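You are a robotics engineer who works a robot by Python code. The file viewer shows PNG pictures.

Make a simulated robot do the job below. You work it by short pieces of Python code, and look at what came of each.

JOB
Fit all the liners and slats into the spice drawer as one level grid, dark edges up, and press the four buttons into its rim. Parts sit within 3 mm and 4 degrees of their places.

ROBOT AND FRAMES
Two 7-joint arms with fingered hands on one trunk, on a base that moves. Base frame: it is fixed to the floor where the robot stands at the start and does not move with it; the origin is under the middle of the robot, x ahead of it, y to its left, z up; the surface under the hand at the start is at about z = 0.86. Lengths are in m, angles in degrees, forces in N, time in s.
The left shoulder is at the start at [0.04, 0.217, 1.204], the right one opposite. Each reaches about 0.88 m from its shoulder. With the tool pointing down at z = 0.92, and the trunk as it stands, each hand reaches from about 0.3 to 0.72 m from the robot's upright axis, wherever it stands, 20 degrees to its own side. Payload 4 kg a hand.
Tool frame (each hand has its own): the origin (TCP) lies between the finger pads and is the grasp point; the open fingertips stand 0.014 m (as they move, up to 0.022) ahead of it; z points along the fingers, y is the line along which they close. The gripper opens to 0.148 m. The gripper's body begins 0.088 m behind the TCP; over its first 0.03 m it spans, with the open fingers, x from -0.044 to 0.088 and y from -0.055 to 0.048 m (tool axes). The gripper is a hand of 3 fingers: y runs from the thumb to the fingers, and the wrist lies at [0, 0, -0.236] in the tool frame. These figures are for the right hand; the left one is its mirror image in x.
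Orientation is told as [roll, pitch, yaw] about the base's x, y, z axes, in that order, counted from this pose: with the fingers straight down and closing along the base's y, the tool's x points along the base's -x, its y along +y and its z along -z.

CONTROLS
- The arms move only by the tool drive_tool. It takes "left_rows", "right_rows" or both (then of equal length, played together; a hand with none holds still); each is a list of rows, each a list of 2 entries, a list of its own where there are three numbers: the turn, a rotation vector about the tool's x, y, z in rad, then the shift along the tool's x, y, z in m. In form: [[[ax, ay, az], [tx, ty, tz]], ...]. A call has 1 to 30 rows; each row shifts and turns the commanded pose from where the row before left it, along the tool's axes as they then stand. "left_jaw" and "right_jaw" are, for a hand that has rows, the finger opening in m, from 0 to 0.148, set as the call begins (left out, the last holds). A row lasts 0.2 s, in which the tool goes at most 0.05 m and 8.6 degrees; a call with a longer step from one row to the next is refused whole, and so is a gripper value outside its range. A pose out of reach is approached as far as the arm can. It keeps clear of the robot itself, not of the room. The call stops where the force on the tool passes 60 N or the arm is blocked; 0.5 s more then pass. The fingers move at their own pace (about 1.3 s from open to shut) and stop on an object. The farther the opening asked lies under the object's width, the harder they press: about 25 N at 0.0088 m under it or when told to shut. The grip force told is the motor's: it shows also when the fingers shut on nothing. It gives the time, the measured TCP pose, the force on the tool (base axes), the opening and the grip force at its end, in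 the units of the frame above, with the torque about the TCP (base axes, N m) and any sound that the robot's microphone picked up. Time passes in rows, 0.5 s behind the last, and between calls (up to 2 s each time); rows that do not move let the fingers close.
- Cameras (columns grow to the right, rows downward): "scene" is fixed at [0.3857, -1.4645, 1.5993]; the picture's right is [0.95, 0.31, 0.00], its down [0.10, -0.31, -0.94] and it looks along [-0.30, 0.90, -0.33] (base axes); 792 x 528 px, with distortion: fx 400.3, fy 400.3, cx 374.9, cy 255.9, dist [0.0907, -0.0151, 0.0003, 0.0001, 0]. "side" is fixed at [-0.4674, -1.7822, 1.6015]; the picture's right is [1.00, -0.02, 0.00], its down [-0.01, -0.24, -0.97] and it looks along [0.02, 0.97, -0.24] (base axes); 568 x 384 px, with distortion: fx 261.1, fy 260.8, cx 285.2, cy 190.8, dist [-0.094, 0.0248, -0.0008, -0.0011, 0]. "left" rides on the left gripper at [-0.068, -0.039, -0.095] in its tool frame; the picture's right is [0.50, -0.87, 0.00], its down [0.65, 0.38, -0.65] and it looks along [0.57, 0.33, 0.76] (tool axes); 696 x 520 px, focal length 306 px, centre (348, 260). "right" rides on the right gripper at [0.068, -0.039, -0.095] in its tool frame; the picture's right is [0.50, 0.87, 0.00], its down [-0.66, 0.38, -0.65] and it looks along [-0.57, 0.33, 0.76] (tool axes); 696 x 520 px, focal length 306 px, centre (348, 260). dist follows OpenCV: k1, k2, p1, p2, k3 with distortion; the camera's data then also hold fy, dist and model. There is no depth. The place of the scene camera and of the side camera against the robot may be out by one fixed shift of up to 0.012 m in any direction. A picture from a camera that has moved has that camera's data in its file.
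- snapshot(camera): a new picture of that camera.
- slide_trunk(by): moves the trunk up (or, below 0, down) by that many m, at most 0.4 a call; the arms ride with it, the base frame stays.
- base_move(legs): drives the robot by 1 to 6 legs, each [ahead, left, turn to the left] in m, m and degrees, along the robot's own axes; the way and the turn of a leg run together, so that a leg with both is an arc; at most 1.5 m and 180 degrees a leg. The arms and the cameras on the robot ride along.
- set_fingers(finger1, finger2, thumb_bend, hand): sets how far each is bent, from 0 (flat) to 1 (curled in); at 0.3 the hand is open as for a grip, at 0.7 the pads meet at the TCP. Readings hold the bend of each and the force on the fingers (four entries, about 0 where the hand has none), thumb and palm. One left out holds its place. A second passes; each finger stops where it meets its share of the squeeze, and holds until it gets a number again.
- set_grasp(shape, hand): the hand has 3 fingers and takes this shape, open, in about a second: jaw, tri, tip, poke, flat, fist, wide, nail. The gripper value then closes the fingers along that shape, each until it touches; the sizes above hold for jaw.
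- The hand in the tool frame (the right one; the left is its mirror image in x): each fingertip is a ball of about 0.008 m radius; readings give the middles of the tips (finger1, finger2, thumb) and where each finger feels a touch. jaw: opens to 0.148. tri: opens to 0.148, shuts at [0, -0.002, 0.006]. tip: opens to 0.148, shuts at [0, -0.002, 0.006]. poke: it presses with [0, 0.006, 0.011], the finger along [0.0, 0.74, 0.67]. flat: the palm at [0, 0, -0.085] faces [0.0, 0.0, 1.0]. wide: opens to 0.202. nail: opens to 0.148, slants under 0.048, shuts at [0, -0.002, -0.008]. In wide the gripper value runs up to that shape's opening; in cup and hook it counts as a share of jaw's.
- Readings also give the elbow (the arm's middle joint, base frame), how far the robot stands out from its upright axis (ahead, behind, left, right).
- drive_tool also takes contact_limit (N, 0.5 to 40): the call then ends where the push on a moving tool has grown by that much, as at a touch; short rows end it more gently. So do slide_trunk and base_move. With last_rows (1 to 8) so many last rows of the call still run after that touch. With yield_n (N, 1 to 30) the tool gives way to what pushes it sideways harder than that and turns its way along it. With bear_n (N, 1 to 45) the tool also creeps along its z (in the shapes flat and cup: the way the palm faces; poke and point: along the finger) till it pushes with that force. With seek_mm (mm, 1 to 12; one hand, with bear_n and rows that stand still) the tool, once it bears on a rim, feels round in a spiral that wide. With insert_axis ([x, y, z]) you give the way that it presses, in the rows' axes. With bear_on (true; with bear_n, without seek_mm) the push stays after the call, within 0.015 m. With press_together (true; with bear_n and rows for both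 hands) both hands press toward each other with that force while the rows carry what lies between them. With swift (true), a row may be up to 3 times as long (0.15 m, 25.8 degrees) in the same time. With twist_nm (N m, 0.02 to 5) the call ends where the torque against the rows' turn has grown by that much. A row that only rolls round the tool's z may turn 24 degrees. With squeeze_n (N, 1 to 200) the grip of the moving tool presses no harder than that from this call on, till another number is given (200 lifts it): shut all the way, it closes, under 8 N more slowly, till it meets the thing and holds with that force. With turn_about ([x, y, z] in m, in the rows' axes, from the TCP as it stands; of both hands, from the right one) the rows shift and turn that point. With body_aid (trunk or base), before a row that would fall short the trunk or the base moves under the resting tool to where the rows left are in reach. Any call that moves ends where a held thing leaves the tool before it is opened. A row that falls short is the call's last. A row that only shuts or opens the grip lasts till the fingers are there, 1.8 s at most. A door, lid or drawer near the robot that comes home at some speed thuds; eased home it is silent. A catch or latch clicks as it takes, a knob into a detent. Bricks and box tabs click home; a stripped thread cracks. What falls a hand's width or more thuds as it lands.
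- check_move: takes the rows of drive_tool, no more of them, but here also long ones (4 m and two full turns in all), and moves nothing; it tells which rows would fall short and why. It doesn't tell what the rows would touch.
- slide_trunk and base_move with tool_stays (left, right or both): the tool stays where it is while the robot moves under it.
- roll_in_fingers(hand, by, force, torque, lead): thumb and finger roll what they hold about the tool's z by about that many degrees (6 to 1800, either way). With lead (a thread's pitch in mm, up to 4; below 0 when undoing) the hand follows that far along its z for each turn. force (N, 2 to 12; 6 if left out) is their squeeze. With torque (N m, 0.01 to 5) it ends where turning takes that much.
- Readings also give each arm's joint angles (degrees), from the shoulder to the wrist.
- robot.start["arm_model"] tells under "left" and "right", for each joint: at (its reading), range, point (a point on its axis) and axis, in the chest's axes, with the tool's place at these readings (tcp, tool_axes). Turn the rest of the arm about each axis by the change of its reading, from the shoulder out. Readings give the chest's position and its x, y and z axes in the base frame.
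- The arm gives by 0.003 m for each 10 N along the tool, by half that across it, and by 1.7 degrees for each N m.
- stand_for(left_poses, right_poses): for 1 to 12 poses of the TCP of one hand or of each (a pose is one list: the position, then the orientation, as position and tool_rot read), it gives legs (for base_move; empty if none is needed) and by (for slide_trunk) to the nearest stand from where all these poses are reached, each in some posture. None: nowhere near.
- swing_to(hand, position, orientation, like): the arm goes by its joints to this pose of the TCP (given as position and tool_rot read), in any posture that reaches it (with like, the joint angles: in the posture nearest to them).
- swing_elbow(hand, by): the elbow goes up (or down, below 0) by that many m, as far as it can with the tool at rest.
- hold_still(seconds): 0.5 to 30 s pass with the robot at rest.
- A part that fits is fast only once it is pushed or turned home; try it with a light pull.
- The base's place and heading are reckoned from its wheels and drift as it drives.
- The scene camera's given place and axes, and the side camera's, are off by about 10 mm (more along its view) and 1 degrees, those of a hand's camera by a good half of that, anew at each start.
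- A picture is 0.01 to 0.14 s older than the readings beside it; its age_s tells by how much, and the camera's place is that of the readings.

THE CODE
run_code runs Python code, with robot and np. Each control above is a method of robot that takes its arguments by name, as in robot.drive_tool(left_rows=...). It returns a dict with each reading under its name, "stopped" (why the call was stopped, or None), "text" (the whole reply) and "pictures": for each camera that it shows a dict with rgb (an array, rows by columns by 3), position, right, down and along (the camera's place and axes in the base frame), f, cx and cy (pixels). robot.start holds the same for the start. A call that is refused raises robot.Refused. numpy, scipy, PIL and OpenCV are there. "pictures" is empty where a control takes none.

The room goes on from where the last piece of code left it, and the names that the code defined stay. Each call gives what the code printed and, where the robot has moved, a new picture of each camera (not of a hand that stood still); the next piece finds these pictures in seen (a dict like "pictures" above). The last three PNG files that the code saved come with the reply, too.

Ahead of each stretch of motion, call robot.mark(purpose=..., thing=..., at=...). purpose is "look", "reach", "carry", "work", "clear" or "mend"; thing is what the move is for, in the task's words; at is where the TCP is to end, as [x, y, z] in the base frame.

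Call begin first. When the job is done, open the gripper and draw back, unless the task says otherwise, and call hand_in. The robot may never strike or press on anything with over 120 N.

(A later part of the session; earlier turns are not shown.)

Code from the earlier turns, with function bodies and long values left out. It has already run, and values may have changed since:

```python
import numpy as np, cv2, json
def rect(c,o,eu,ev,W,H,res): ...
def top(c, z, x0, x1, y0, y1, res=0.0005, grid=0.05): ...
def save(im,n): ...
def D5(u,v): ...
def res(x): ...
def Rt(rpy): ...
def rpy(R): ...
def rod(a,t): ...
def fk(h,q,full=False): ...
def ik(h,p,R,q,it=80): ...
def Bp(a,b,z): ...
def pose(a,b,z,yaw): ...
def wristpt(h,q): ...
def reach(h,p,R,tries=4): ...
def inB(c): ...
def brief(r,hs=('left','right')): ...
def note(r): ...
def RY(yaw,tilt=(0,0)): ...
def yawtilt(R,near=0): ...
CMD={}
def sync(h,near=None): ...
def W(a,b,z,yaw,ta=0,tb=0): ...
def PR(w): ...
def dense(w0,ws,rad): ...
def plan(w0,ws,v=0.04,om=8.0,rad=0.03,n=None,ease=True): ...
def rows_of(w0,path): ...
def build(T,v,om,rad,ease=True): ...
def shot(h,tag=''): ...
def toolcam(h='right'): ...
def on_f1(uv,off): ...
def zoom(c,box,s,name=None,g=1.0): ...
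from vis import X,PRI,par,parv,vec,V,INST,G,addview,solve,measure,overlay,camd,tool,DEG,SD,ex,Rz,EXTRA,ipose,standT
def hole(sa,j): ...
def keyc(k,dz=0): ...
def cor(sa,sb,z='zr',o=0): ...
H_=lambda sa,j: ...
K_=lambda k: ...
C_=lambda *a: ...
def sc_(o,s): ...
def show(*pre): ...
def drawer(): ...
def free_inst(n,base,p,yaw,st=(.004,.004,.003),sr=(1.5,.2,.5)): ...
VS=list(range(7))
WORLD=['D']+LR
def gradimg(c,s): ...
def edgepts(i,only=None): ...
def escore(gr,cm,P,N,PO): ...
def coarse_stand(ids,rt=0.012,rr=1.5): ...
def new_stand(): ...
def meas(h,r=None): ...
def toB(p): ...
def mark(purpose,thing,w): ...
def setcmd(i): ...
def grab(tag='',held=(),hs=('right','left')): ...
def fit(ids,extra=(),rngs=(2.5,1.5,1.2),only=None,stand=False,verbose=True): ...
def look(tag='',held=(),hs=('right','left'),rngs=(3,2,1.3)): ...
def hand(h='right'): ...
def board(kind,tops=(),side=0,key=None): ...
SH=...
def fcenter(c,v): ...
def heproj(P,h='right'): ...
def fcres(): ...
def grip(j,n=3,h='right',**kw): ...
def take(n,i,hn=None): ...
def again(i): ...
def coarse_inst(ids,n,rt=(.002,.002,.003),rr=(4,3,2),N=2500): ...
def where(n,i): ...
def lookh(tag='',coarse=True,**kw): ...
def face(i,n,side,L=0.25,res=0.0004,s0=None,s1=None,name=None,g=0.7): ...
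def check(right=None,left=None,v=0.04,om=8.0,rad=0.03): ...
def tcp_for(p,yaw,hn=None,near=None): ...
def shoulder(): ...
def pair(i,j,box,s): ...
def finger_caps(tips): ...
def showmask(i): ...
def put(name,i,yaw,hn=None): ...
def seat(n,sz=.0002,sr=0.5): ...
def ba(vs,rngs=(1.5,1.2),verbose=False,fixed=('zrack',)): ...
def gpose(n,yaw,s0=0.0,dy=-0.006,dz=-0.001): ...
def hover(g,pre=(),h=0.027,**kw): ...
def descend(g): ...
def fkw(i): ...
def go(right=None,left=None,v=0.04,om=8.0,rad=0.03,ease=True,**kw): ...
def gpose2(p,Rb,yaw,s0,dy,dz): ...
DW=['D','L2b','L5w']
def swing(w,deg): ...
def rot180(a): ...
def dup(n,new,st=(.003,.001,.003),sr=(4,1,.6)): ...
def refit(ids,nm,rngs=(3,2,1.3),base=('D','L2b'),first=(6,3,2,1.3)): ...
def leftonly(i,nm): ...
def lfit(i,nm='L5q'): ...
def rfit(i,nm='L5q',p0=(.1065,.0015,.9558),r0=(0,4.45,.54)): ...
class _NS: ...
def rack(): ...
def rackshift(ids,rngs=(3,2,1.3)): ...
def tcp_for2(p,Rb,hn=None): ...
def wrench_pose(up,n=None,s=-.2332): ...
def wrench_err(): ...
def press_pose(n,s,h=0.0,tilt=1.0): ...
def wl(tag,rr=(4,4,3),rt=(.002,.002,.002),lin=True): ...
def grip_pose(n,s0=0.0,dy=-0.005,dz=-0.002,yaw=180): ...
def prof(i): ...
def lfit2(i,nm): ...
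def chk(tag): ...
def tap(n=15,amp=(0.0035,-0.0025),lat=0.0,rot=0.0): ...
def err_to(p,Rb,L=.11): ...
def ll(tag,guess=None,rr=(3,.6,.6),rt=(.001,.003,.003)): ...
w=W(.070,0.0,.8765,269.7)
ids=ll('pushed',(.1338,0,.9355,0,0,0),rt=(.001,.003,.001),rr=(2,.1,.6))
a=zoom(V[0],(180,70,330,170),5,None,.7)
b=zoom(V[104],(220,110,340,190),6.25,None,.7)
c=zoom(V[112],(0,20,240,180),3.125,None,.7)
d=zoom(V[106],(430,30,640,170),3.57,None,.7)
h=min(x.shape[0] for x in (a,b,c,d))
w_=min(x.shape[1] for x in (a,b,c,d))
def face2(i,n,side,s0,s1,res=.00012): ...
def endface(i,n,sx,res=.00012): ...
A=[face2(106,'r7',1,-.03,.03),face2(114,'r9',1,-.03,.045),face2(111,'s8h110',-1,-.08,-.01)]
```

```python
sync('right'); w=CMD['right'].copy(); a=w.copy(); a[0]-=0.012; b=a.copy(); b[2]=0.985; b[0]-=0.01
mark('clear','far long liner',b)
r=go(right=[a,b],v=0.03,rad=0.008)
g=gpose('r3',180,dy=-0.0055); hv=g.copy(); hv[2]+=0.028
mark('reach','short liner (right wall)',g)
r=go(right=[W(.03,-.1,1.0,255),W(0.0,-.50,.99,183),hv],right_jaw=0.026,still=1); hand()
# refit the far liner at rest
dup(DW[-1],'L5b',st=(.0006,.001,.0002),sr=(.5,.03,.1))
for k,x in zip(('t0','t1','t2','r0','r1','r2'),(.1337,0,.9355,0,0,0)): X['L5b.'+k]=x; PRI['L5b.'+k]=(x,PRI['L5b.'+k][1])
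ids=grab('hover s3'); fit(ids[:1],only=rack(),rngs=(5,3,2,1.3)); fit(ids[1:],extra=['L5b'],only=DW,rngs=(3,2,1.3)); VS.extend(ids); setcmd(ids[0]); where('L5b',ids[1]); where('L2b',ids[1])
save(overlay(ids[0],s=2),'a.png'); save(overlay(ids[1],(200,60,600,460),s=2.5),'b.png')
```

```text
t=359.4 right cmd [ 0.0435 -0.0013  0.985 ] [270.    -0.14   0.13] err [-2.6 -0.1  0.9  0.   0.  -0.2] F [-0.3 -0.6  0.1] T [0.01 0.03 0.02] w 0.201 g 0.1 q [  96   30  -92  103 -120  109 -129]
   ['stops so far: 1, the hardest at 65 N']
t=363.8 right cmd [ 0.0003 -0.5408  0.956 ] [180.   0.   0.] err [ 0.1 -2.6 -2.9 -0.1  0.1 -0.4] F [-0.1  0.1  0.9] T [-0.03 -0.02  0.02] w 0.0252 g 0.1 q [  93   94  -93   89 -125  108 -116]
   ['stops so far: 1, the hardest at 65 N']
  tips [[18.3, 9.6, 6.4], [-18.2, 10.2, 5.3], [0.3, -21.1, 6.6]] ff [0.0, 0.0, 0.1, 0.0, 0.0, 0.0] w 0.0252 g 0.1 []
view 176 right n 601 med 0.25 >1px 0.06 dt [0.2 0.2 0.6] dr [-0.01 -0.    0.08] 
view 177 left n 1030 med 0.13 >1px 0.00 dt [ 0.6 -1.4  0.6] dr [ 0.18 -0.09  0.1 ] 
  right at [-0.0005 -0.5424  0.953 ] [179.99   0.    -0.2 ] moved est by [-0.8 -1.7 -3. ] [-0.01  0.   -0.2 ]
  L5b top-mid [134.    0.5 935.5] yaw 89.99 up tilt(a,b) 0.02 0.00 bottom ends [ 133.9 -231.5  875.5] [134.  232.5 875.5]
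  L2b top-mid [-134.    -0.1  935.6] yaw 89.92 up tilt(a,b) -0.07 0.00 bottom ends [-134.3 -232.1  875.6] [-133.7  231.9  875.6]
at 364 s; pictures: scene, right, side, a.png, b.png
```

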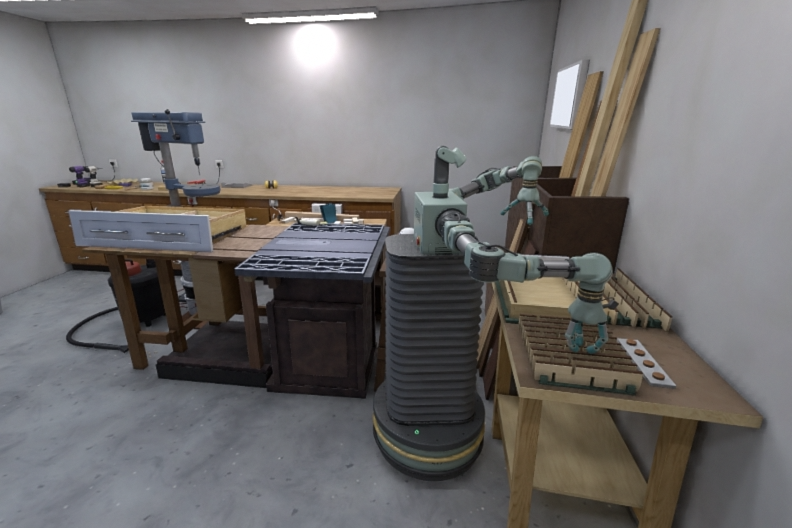

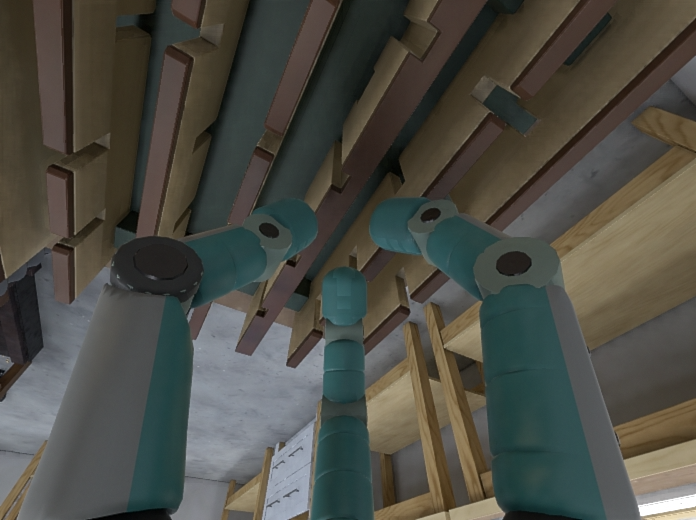

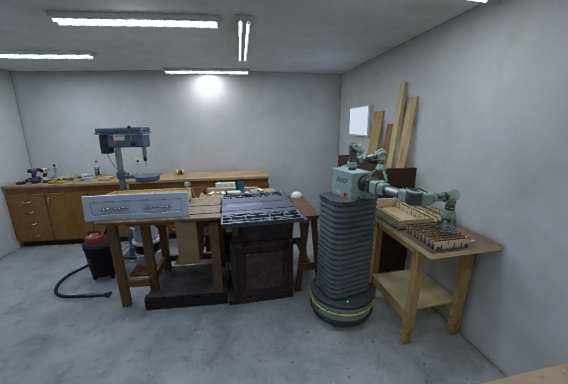

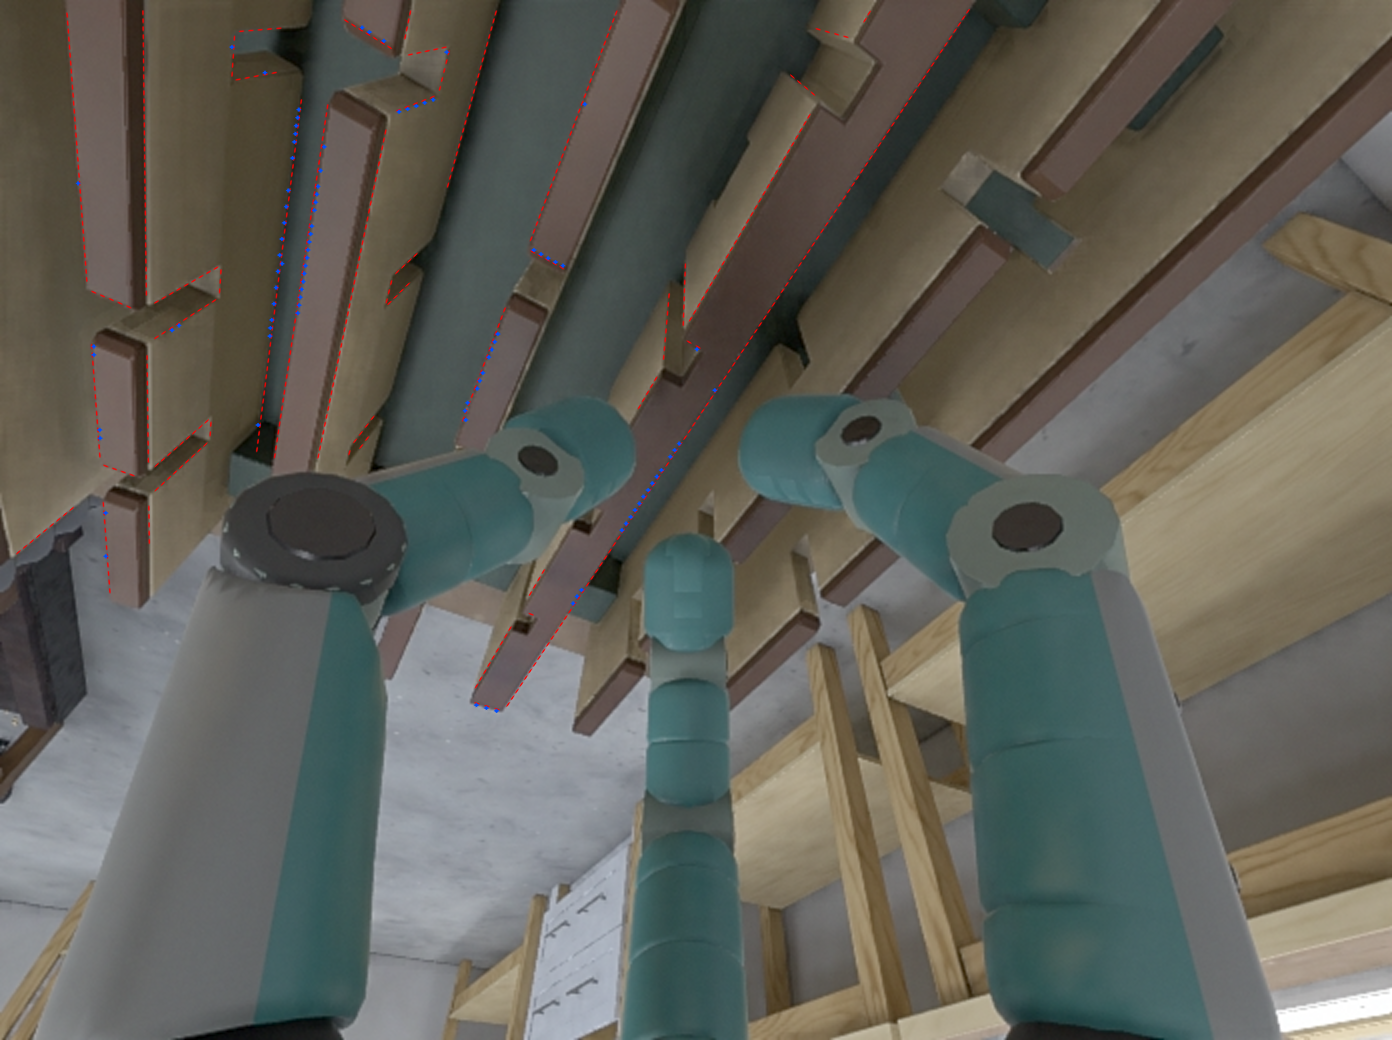

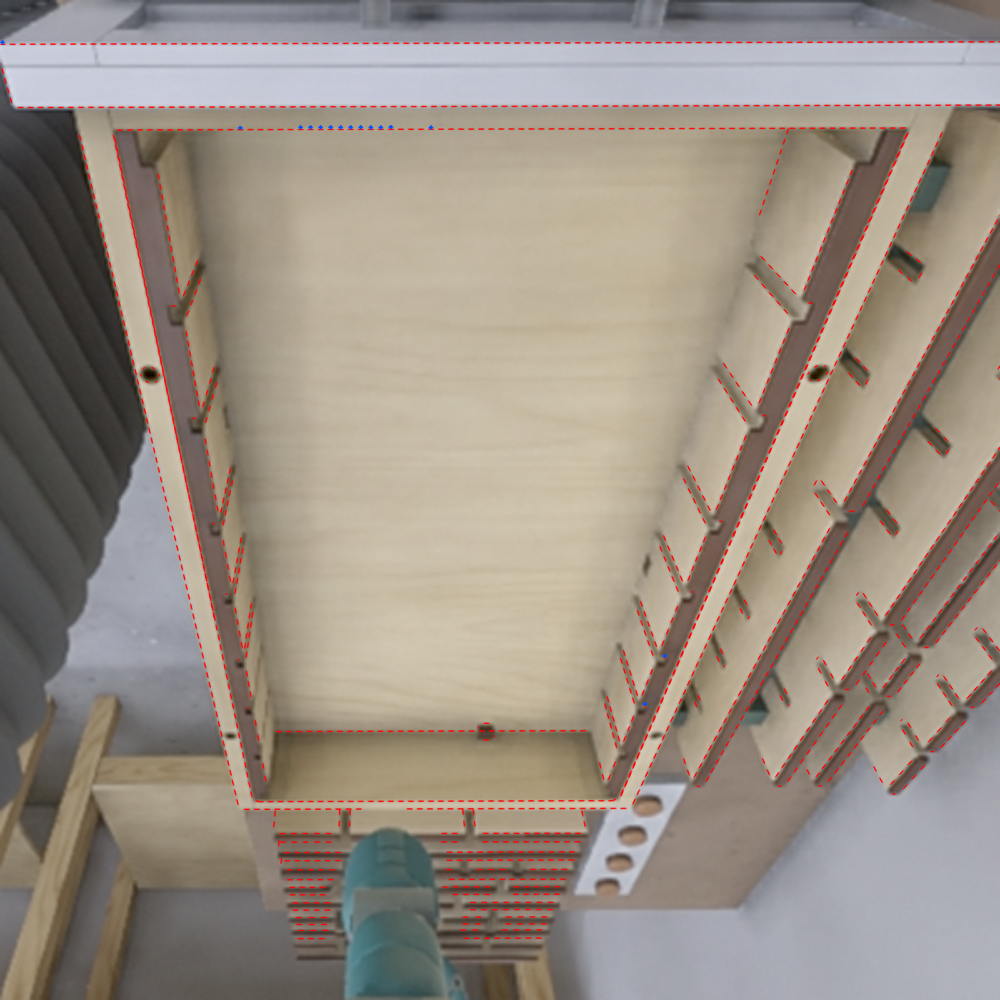

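```python
import inspect,time
print(WORLD,DW,CMD,g)
save(overlay(176),'a.png'); save(overlay(177),'b.png')
```

```text
['D', 'L1', 'L3', 'L4', 'L6', 'L2b', 'L5b', 'r9', 'r7', 'r6', 'r5', 'r4', 'r3', 'r8'] ['D', 'L2b', 'L5b'] {'right': array([ -0.0005,  -0.5424,   0.953 , 179.9851,   0.0043,  -0.1972]), 'left': array([ -0.045 ,   0.2499,   1.1309, 119.7419,   0.2077,  -0.2782])} [  0.0003  -0.5408   0.928  180.       0.       0.    ]
at 364 s; pictures: a.png, b.png
```

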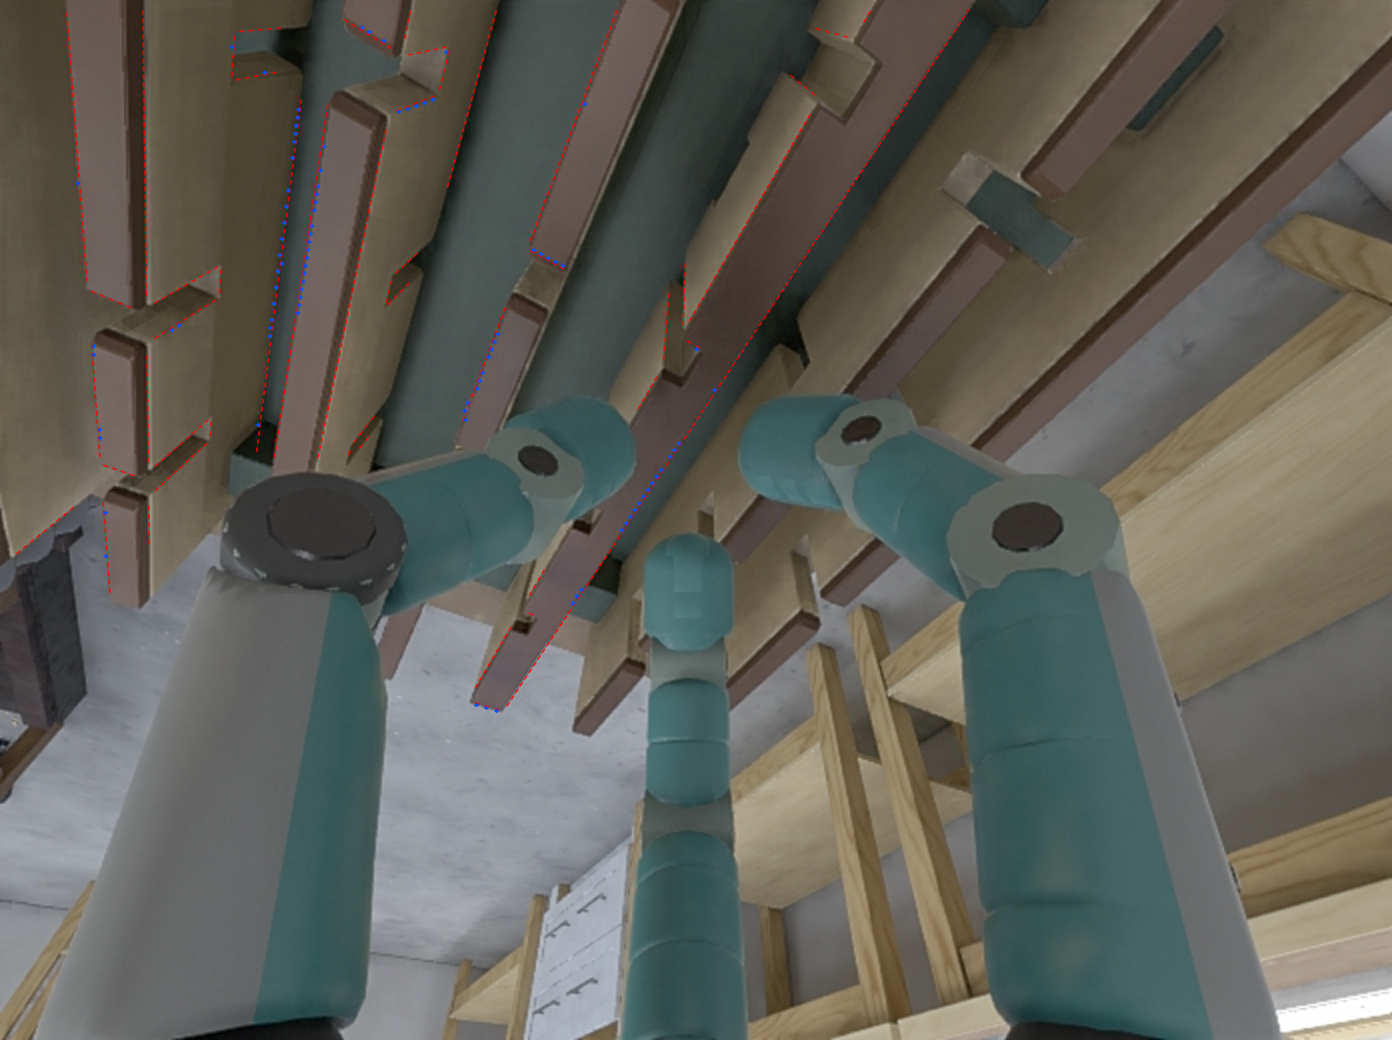

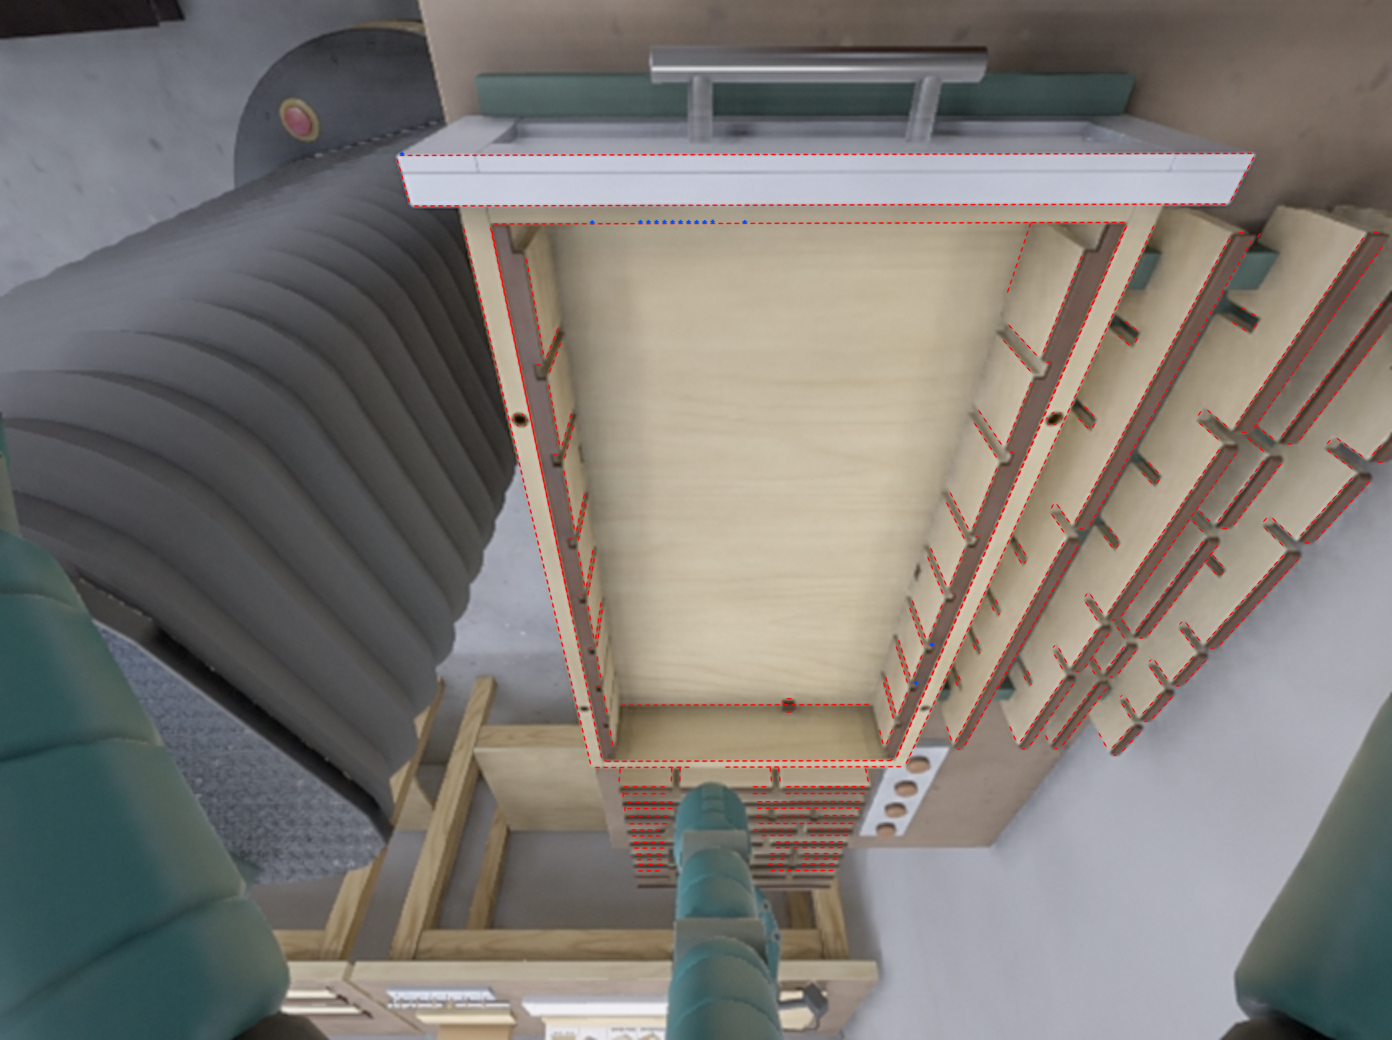

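```python
for k,f in SH.items():
    try: print(k,{n:c.cell_contents for n,c in zip(f.__code__.co_freevars,f.__closure__)})
    except Exception as e: print(k,e)
for n in rack(): print(n,INST[n]['yaw'],(vec(n+'.t',3)*1e3).round(1),(vec(n+'.r',3)/DEG).round(2))
c=camd(176)
im=top(c,0.929,-0.15,0.15,-0.64,-0.44,res=0.0003,grid=0.02); save(im,'a.png')
print({k:round(X[k]*1e3,2) for k in X if '.' not in k})
```

```text
L1 {'lin': False, 'long': True, 'side': 0, 'tops': (4,)}
L2 {'lin': True, 'long': True, 'side': -1, 'tops': ()}
L3 {'lin': False, 'long': True, 'side': 0, 'tops': (1, 4, 5)}
L4 {'lin': False, 'long': True, 'side': 0, 'tops': (1, 2, 4, 5)}
L5 {'lin': True, 'long': True, 'side': 1, 'tops': ()}
L6 {'lin': False, 'long': True, 'side': 0, 'tops': (0, 1, 2, 4, 5, 6)}
s9 {'lin': False, 'long': False, 'side': 0, 'tops': (0, 2)}
s8 {'lin': False, 'long': False, 'side': 0, 'tops': ()}
s7 {'lin': True, 'long': False, 'side': 1, 'tops': ()}
s6 {'lin': False, 'long': False, 'side': 0, 'tops': (0, 2, 3)}
s5 {'lin': False, 'long': False, 'side': 0, 'tops': (2,)}
s4 {'lin': False, 'long': False, 'side': 0, 'tops': (0, 1, 2, 3)}
s3 {'lin': True, 'long': False, 'side': -1, 'tops': ()}
L1 90 [200.6   0.5 929.1] [-0.1  -0.02 -0.03]
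L3 270 [262.7   0.5 928.9] [-0.02 -0.02 -0.03]
L4 90 [293.8   0.4 928.9] [ 0.15 -0.01 -0.02]
L6 90 [355.9 -12.6 928.9] [-0.25 -0.05 -0.  ]
r9 0 [  -0.2 -319.2  929.1] [-0.13 -0.04 -0.12]
r7 0 [   0.5 -391.2  929.3] [-0.35 -0.02 -0.02]
r6 180 [   0.4 -427.3  929. ] [ 0.    0.   -0.03]
r5 0 [   0.4 -463.3  929. ] [ 0.    0.   -0.03]
r4 180 [   0.3 -499.3  929. ] [ 0.    0.   -0.03]
r3 180 [   0.3 -535.3  929. ] [ 0.    0.   -0.03]
r8 180 [   1.1 -354.7  929. ] [0. 0. 0.]
{'Wa': np.float64(139.88), 'Wb': np.float64(239.75), 'tw': np.float64(11.95), 'zf': np.float64(875.49), 'zr': np.float64(935.87), 'hb0': np.float64(-147.4), 'hb1': np.float64(139.83), 'hr': np.float64(4.03), 'kn': np.float64(78.94), 'kf': np.float64(-38.18), 'kr': np.float64(44.44), 'kl': np.float64(-8.92), 'kw': np.float64(11.98), 'kd': np.float64(11.3), 'kh': np.float64(8.23), 'fz': np.float64(955.91), 'fa': np.float64(163.91), 'ft': np.float64(17.69), 'fb': np.float64(12.3), 'twb': np.float64(12.13), 'H': np.float64(60.05), 'ts': np.float64(7.97), 'tl': np.float64(12.15), 'tbd': np.float64(3.65), 'Ll': np.float64(463.74), 'Lli': np.float64(478.78), 'Ls': 263.5, 'Lsi': 263.5, 'nw': np.float64(8.93), 'nwb': np.float64(8.75), 'nws': np.float64(11.09), 'ndt': np.float64(29.74), 'ndb': np.float64(30.96), 'gd': np.float64(5.14), 'gw': np.float64(9.07), 'rb': np.float64(12.92), 'gb0': np.float64(-175.79), 'gb1': np.float64(-119.87), 'gb2': np.float64(-67.94), 'gb3': np.float64(-7.99), 'gb4': np.float64(46.02), 'gb5': np.float64(111.94), 'gb6': np.float64(167.81), 'ga0': -72.0, 'ga1': -16.0, 'ga2': 34.0, 'ga3': 82.0, 'tlb': np.float64(11.5), 'tsb': np.float64(7.46), 'zrack': 929.0, 'ch': np.float64(0.3), 'gws': np.float64(9.15)}
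at 364 s; pictures: a.png
```

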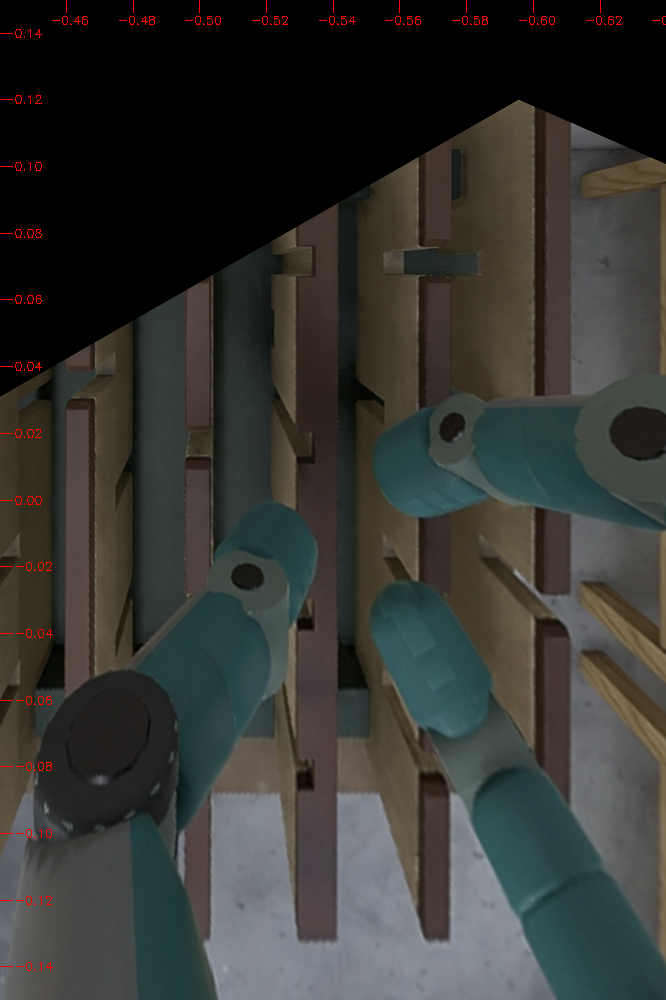

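```python
free_inst('r2','s6',[0.0003,-0.5713,0.929],180,st=(.0015,.0015,.0002),sr=(1,.1,.3))
free_inst('r1','s5',[0.0003,-0.6073,0.929],180,st=(.0015,.0015,.0002),sr=(1,.1,.3))
WORLD+=['r2','r1']
print(type(V[176]),[k for k in V[176]])
print(V[176].get('scene'))
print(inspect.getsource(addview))
```

```text
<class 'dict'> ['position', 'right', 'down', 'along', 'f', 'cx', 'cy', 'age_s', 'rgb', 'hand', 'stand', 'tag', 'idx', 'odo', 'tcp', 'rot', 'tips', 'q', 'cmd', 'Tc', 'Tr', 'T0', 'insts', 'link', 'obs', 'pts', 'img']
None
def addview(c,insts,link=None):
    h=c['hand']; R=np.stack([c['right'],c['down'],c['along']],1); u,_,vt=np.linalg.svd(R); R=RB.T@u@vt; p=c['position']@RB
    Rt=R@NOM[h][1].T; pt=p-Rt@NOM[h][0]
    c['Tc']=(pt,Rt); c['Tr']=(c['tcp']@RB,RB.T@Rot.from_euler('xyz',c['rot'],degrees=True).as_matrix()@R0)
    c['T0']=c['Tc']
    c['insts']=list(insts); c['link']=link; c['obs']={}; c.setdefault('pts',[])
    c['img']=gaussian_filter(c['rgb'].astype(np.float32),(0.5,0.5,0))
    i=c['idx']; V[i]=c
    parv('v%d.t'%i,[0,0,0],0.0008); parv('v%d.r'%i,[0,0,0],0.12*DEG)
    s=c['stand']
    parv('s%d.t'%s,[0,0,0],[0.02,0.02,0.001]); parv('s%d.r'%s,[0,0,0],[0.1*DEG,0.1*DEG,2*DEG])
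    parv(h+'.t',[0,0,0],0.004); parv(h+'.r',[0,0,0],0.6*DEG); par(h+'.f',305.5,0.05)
at 364 s; pictures: none, as the robot has not moved
```

```python
V[176]['insts']+=['r2','r1']
for n in ['r3','r4','r5','r6']:
    print(n,[PRI[n+'.%s%d'%(c,k)][1] for c in 'tr' for k in range(3)])
    for k,s in (('t0',.001),('t1',.001),('t2',.0002),('r0',1*DEG),('r1',.1*DEG),('r2',.3*DEG)): PRI[n+'.'+k]=(X[n+'.'+k],s)
fit([176],extra=['r1','r2','r3','r4','r5','r6'],rngs=(3,2,1.3))
show('v176.')
for n in rack(): print(n,INST[n]['yaw'],(vec(n+'.t',3)*1e3).round(1),(vec(n+'.r',3)/DEG).round(2))
setcmd(176)
save(overlay(176),'a.png')
print(gpose('r3',180,dy=-0.0055))
```

```text
r3 [0.003, 0.003, 0.0005, 0.017453292519943295, 0.0017453292519943296, 0.008726646259971648]
r4 [0.003, 0.003, 0.0005, 0.017453292519943295, 0.0017453292519943296, 0.008726646259971648]
r5 [0.003, 0.003, 0.0005, 0.017453292519943295, 0.0017453292519943296, 0.008726646259971648]
r6 [0.003, 0.003, 0.0005, 0.017453292519943295, 0.0017453292519943296, 0.008726646259971648]
view 176 right n 1024 med 0.17 >1px 0.03 dt [-0.   0.1  0.4] dr [ 0.02 -0.04  0.03] 
v176.t0=-0.01(0.35)  v176.t1=0.12(0.23)  v176.t2=0.39(0.14)  v176.r0=0.02(0.05)  v176.r1=-0.04(0.05)  v176.r2=0.03(0.05)
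L1 90 [200.6   0.5 929.1] [-0.1  -0.02 -0.03]
L3 270 [262.7   0.5 928.9] [-0.02 -0.02 -0.03]
L4 90 [293.8   0.4 928.9] [ 0.15 -0.01 -0.02]
L6 90 [355.9 -12.6 928.9] [-0.25 -0.05 -0.  ]
r9 0 [  -0.2 -319.2  929.1] [-0.13 -0.04 -0.12]
r7 0 [   0.5 -391.2  929.3] [-0.35 -0.02 -0.02]
r6 180 [   0.4 -427.5  929. ] [-0.41  0.01 -0.07]
r5 0 [   0.6 -463.3  928.9] [-0.04  0.06 -0.08]
r4 180 [   0.7 -499.8  929. ] [-0.02 -0.   -0.19]
r3 180 [   0.  -535.3  929. ] [ 0.08 -0.09 -0.15]
r8 180 [   1.1 -354.7  929. ] [0. 0. 0.]
r2 180 [  -0.1 -571.1  929. ] [ 0.43  0.03 -0.11]
r1 180 [  -0.4 -607.   929. ] [ 0.97  0.01 -0.09]
  right at [-0.0006 -0.5425  0.9528] [179.93   0.03  -0.23] moved est by [-0.2 -0.1 -0.2] [-0.05  0.03 -0.04]
[  0.      -0.5408   0.928  180.       0.       0.    ]
at 364 s; pictures: a.png
```

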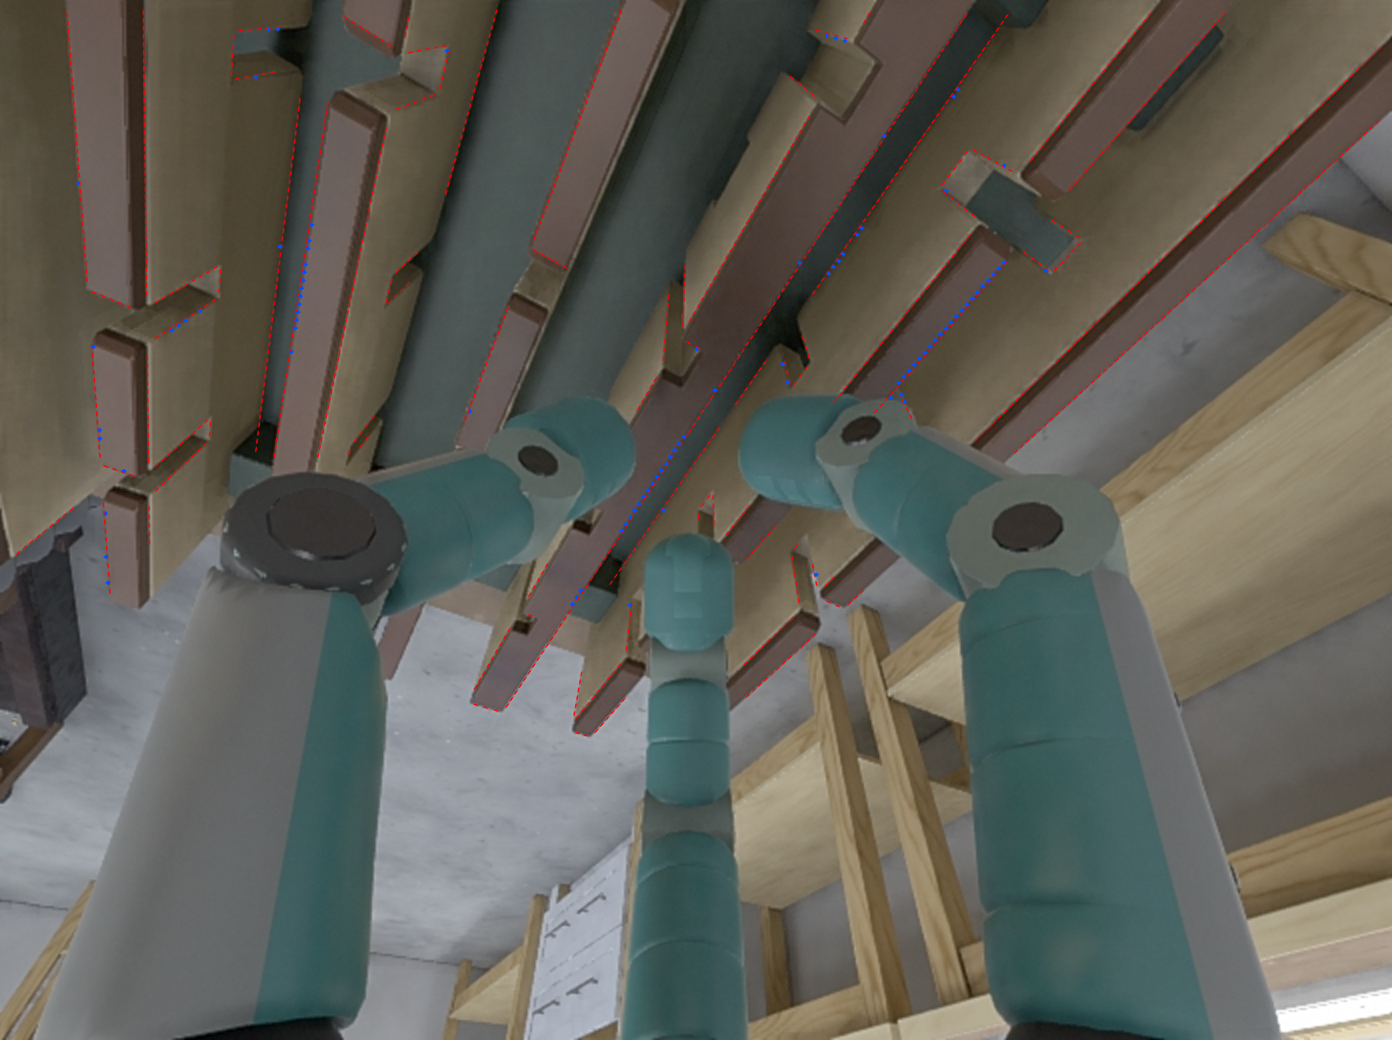

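```python
hand()
g=gpose('r3',180,dy=-0.0055)
mark('reach','short liner',g[:3])
m=g.copy(); m[2]+=0.014
r=go(right=[m,g],v=0.007,rad=0.004,contact_limit=5,still=1)
ids=look('r3 at grip')
hand()
```

```text
tips [[18.3, 9.6, 6.4], [-18.2, 10.2, 5.3], [0.3, -21.1, 6.6]] ff [0.0, 0.0, 0.1, 0.0, 0.0, 0.0] w 0.0252 g 0.1 []
t=365.4 right cmd [ 0.     -0.5408  0.928 ] [180.   0.   0.] err [ 1.1  2.3  1.  -0.1  0.2 -0.1] F [ 0.3 -0.  -0.3] T [0.   0.01 0.  ] w 0.0252 g 0.1 q [  90   93  -96   90 -122  102 -113]
   ['stops so far: 1, the hardest at 65 N']
view 178 right n 1045 med 0.27 >1px 0.09 dt [-0.3  0.8 -0.1] dr [-0.   -0.07  0.03] 
view 179 left n 1838 med 0.13 >1px 0.01 dt [ 1.1 -1.2  0.7] dr [0.16 0.01 0.09] 
  right at [-0.001  -0.5389  0.9301] [179.92   0.21  -0.16] moved est by [-1.   1.9  2.1] [-0.08  0.21 -0.16]
  left at [-0.0446  0.2496  1.1308] [119.74   0.2   -0.23] moved est by [ 0.4 -0.2 -0.1] [-0.01 -0.01  0.05]
  tips [[18.3, 9.6, 6.4], [-18.2, 10.2, 5.3], [0.3, -21.1, 6.6]] ff [0.0, 0.2, 0.0, 0.0, 0.0, 0.1] w 0.0252 g 0.1 []
at 365 s; pictures: scene, right, side
```

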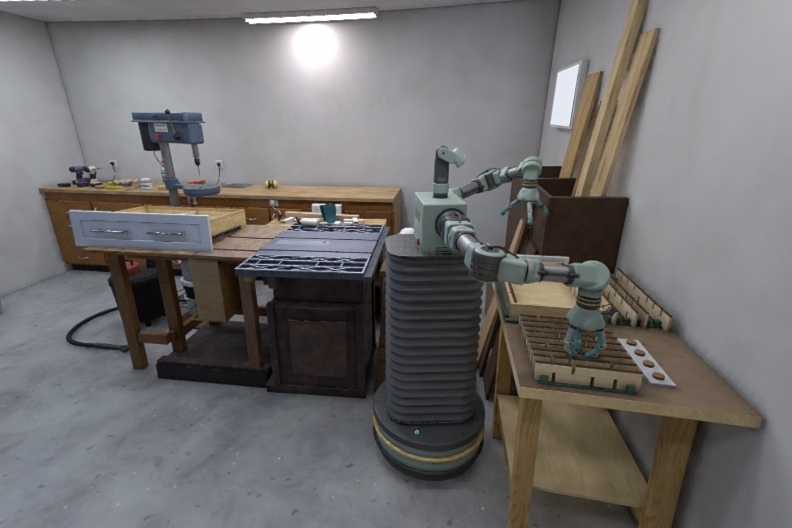

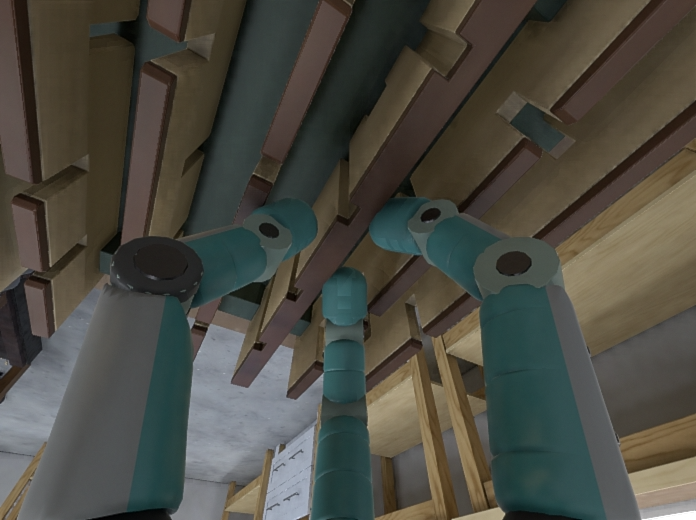

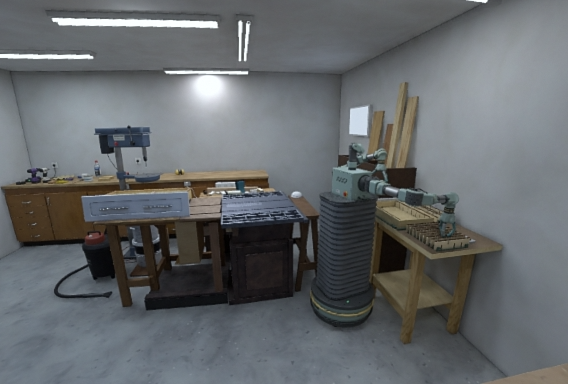

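```python
r=go(right=[g],v=0.004,contact_limit=5,still=1)
ids=look('r3 grip'); hn=take('r3',ids[0],'s3h%d'%ids[0]); show(hn+'.')
r=grip(0.0)
```

```text
t=366.4 right cmd [ 0.     -0.5408  0.928 ] [180.   0.   0.] err [ 1.4 -1.3 -2.2 -0.1  0.2 -0.1] F [ 0.7  0.6 -0.4] T [ 0.01 -0.   -0.02] w 0.0252 g 0.1 q [  90   93  -96   89 -121  101 -112]
   ['stops so far: 1, the hardest at 65 N']
view 180 right n 1002 med 0.20 >1px 0.02 dt [-0.4  0.3  0.2] dr [ 0.   -0.11 -0.05] 
view 181 left n 1837 med 0.13 >1px 0.01 dt [ 1.  -1.2  0.7] dr [0.16 0.01 0.09] 
  right at [-0.0005 -0.5408  0.9262] [179.94   0.08  -0.16] moved est by [-0.6  0.  -1.8] [-0.06  0.08 -0.16]
  left at [-0.0447  0.2496  1.1308] [119.74   0.2   -0.24] moved est by [-0.  0.  0.] [ 0.01  0.   -0.  ]
s3h180.t0=0.58(0.00)  s3h180.t1=-5.48(0.00)  s3h180.t2=-2.76(0.00)  s3h180.r0=0.00(0.00)  s3h180.r1=0.00(0.00)  s3h180.r2=0.00(0.00)
t=367.8 None F [-0.1  0.  -0.8] T [-0.02 -0.03 -0.03]
  tips [[7.2, 6.0, 1.9], [-3.2, 5.7, 3.5], [-0.1, -16.3, 5.2]] ff [0.1, 22.1, 0.0, 0.0, 21.8, 0.0] w 0.0149 g 25.0 [('right_touch', [None, [-0.0006, 0.0031, 0.0041], [-0.0004, -0.011, 0.0054]])]
at 368 s; pictures: scene, right, side
```

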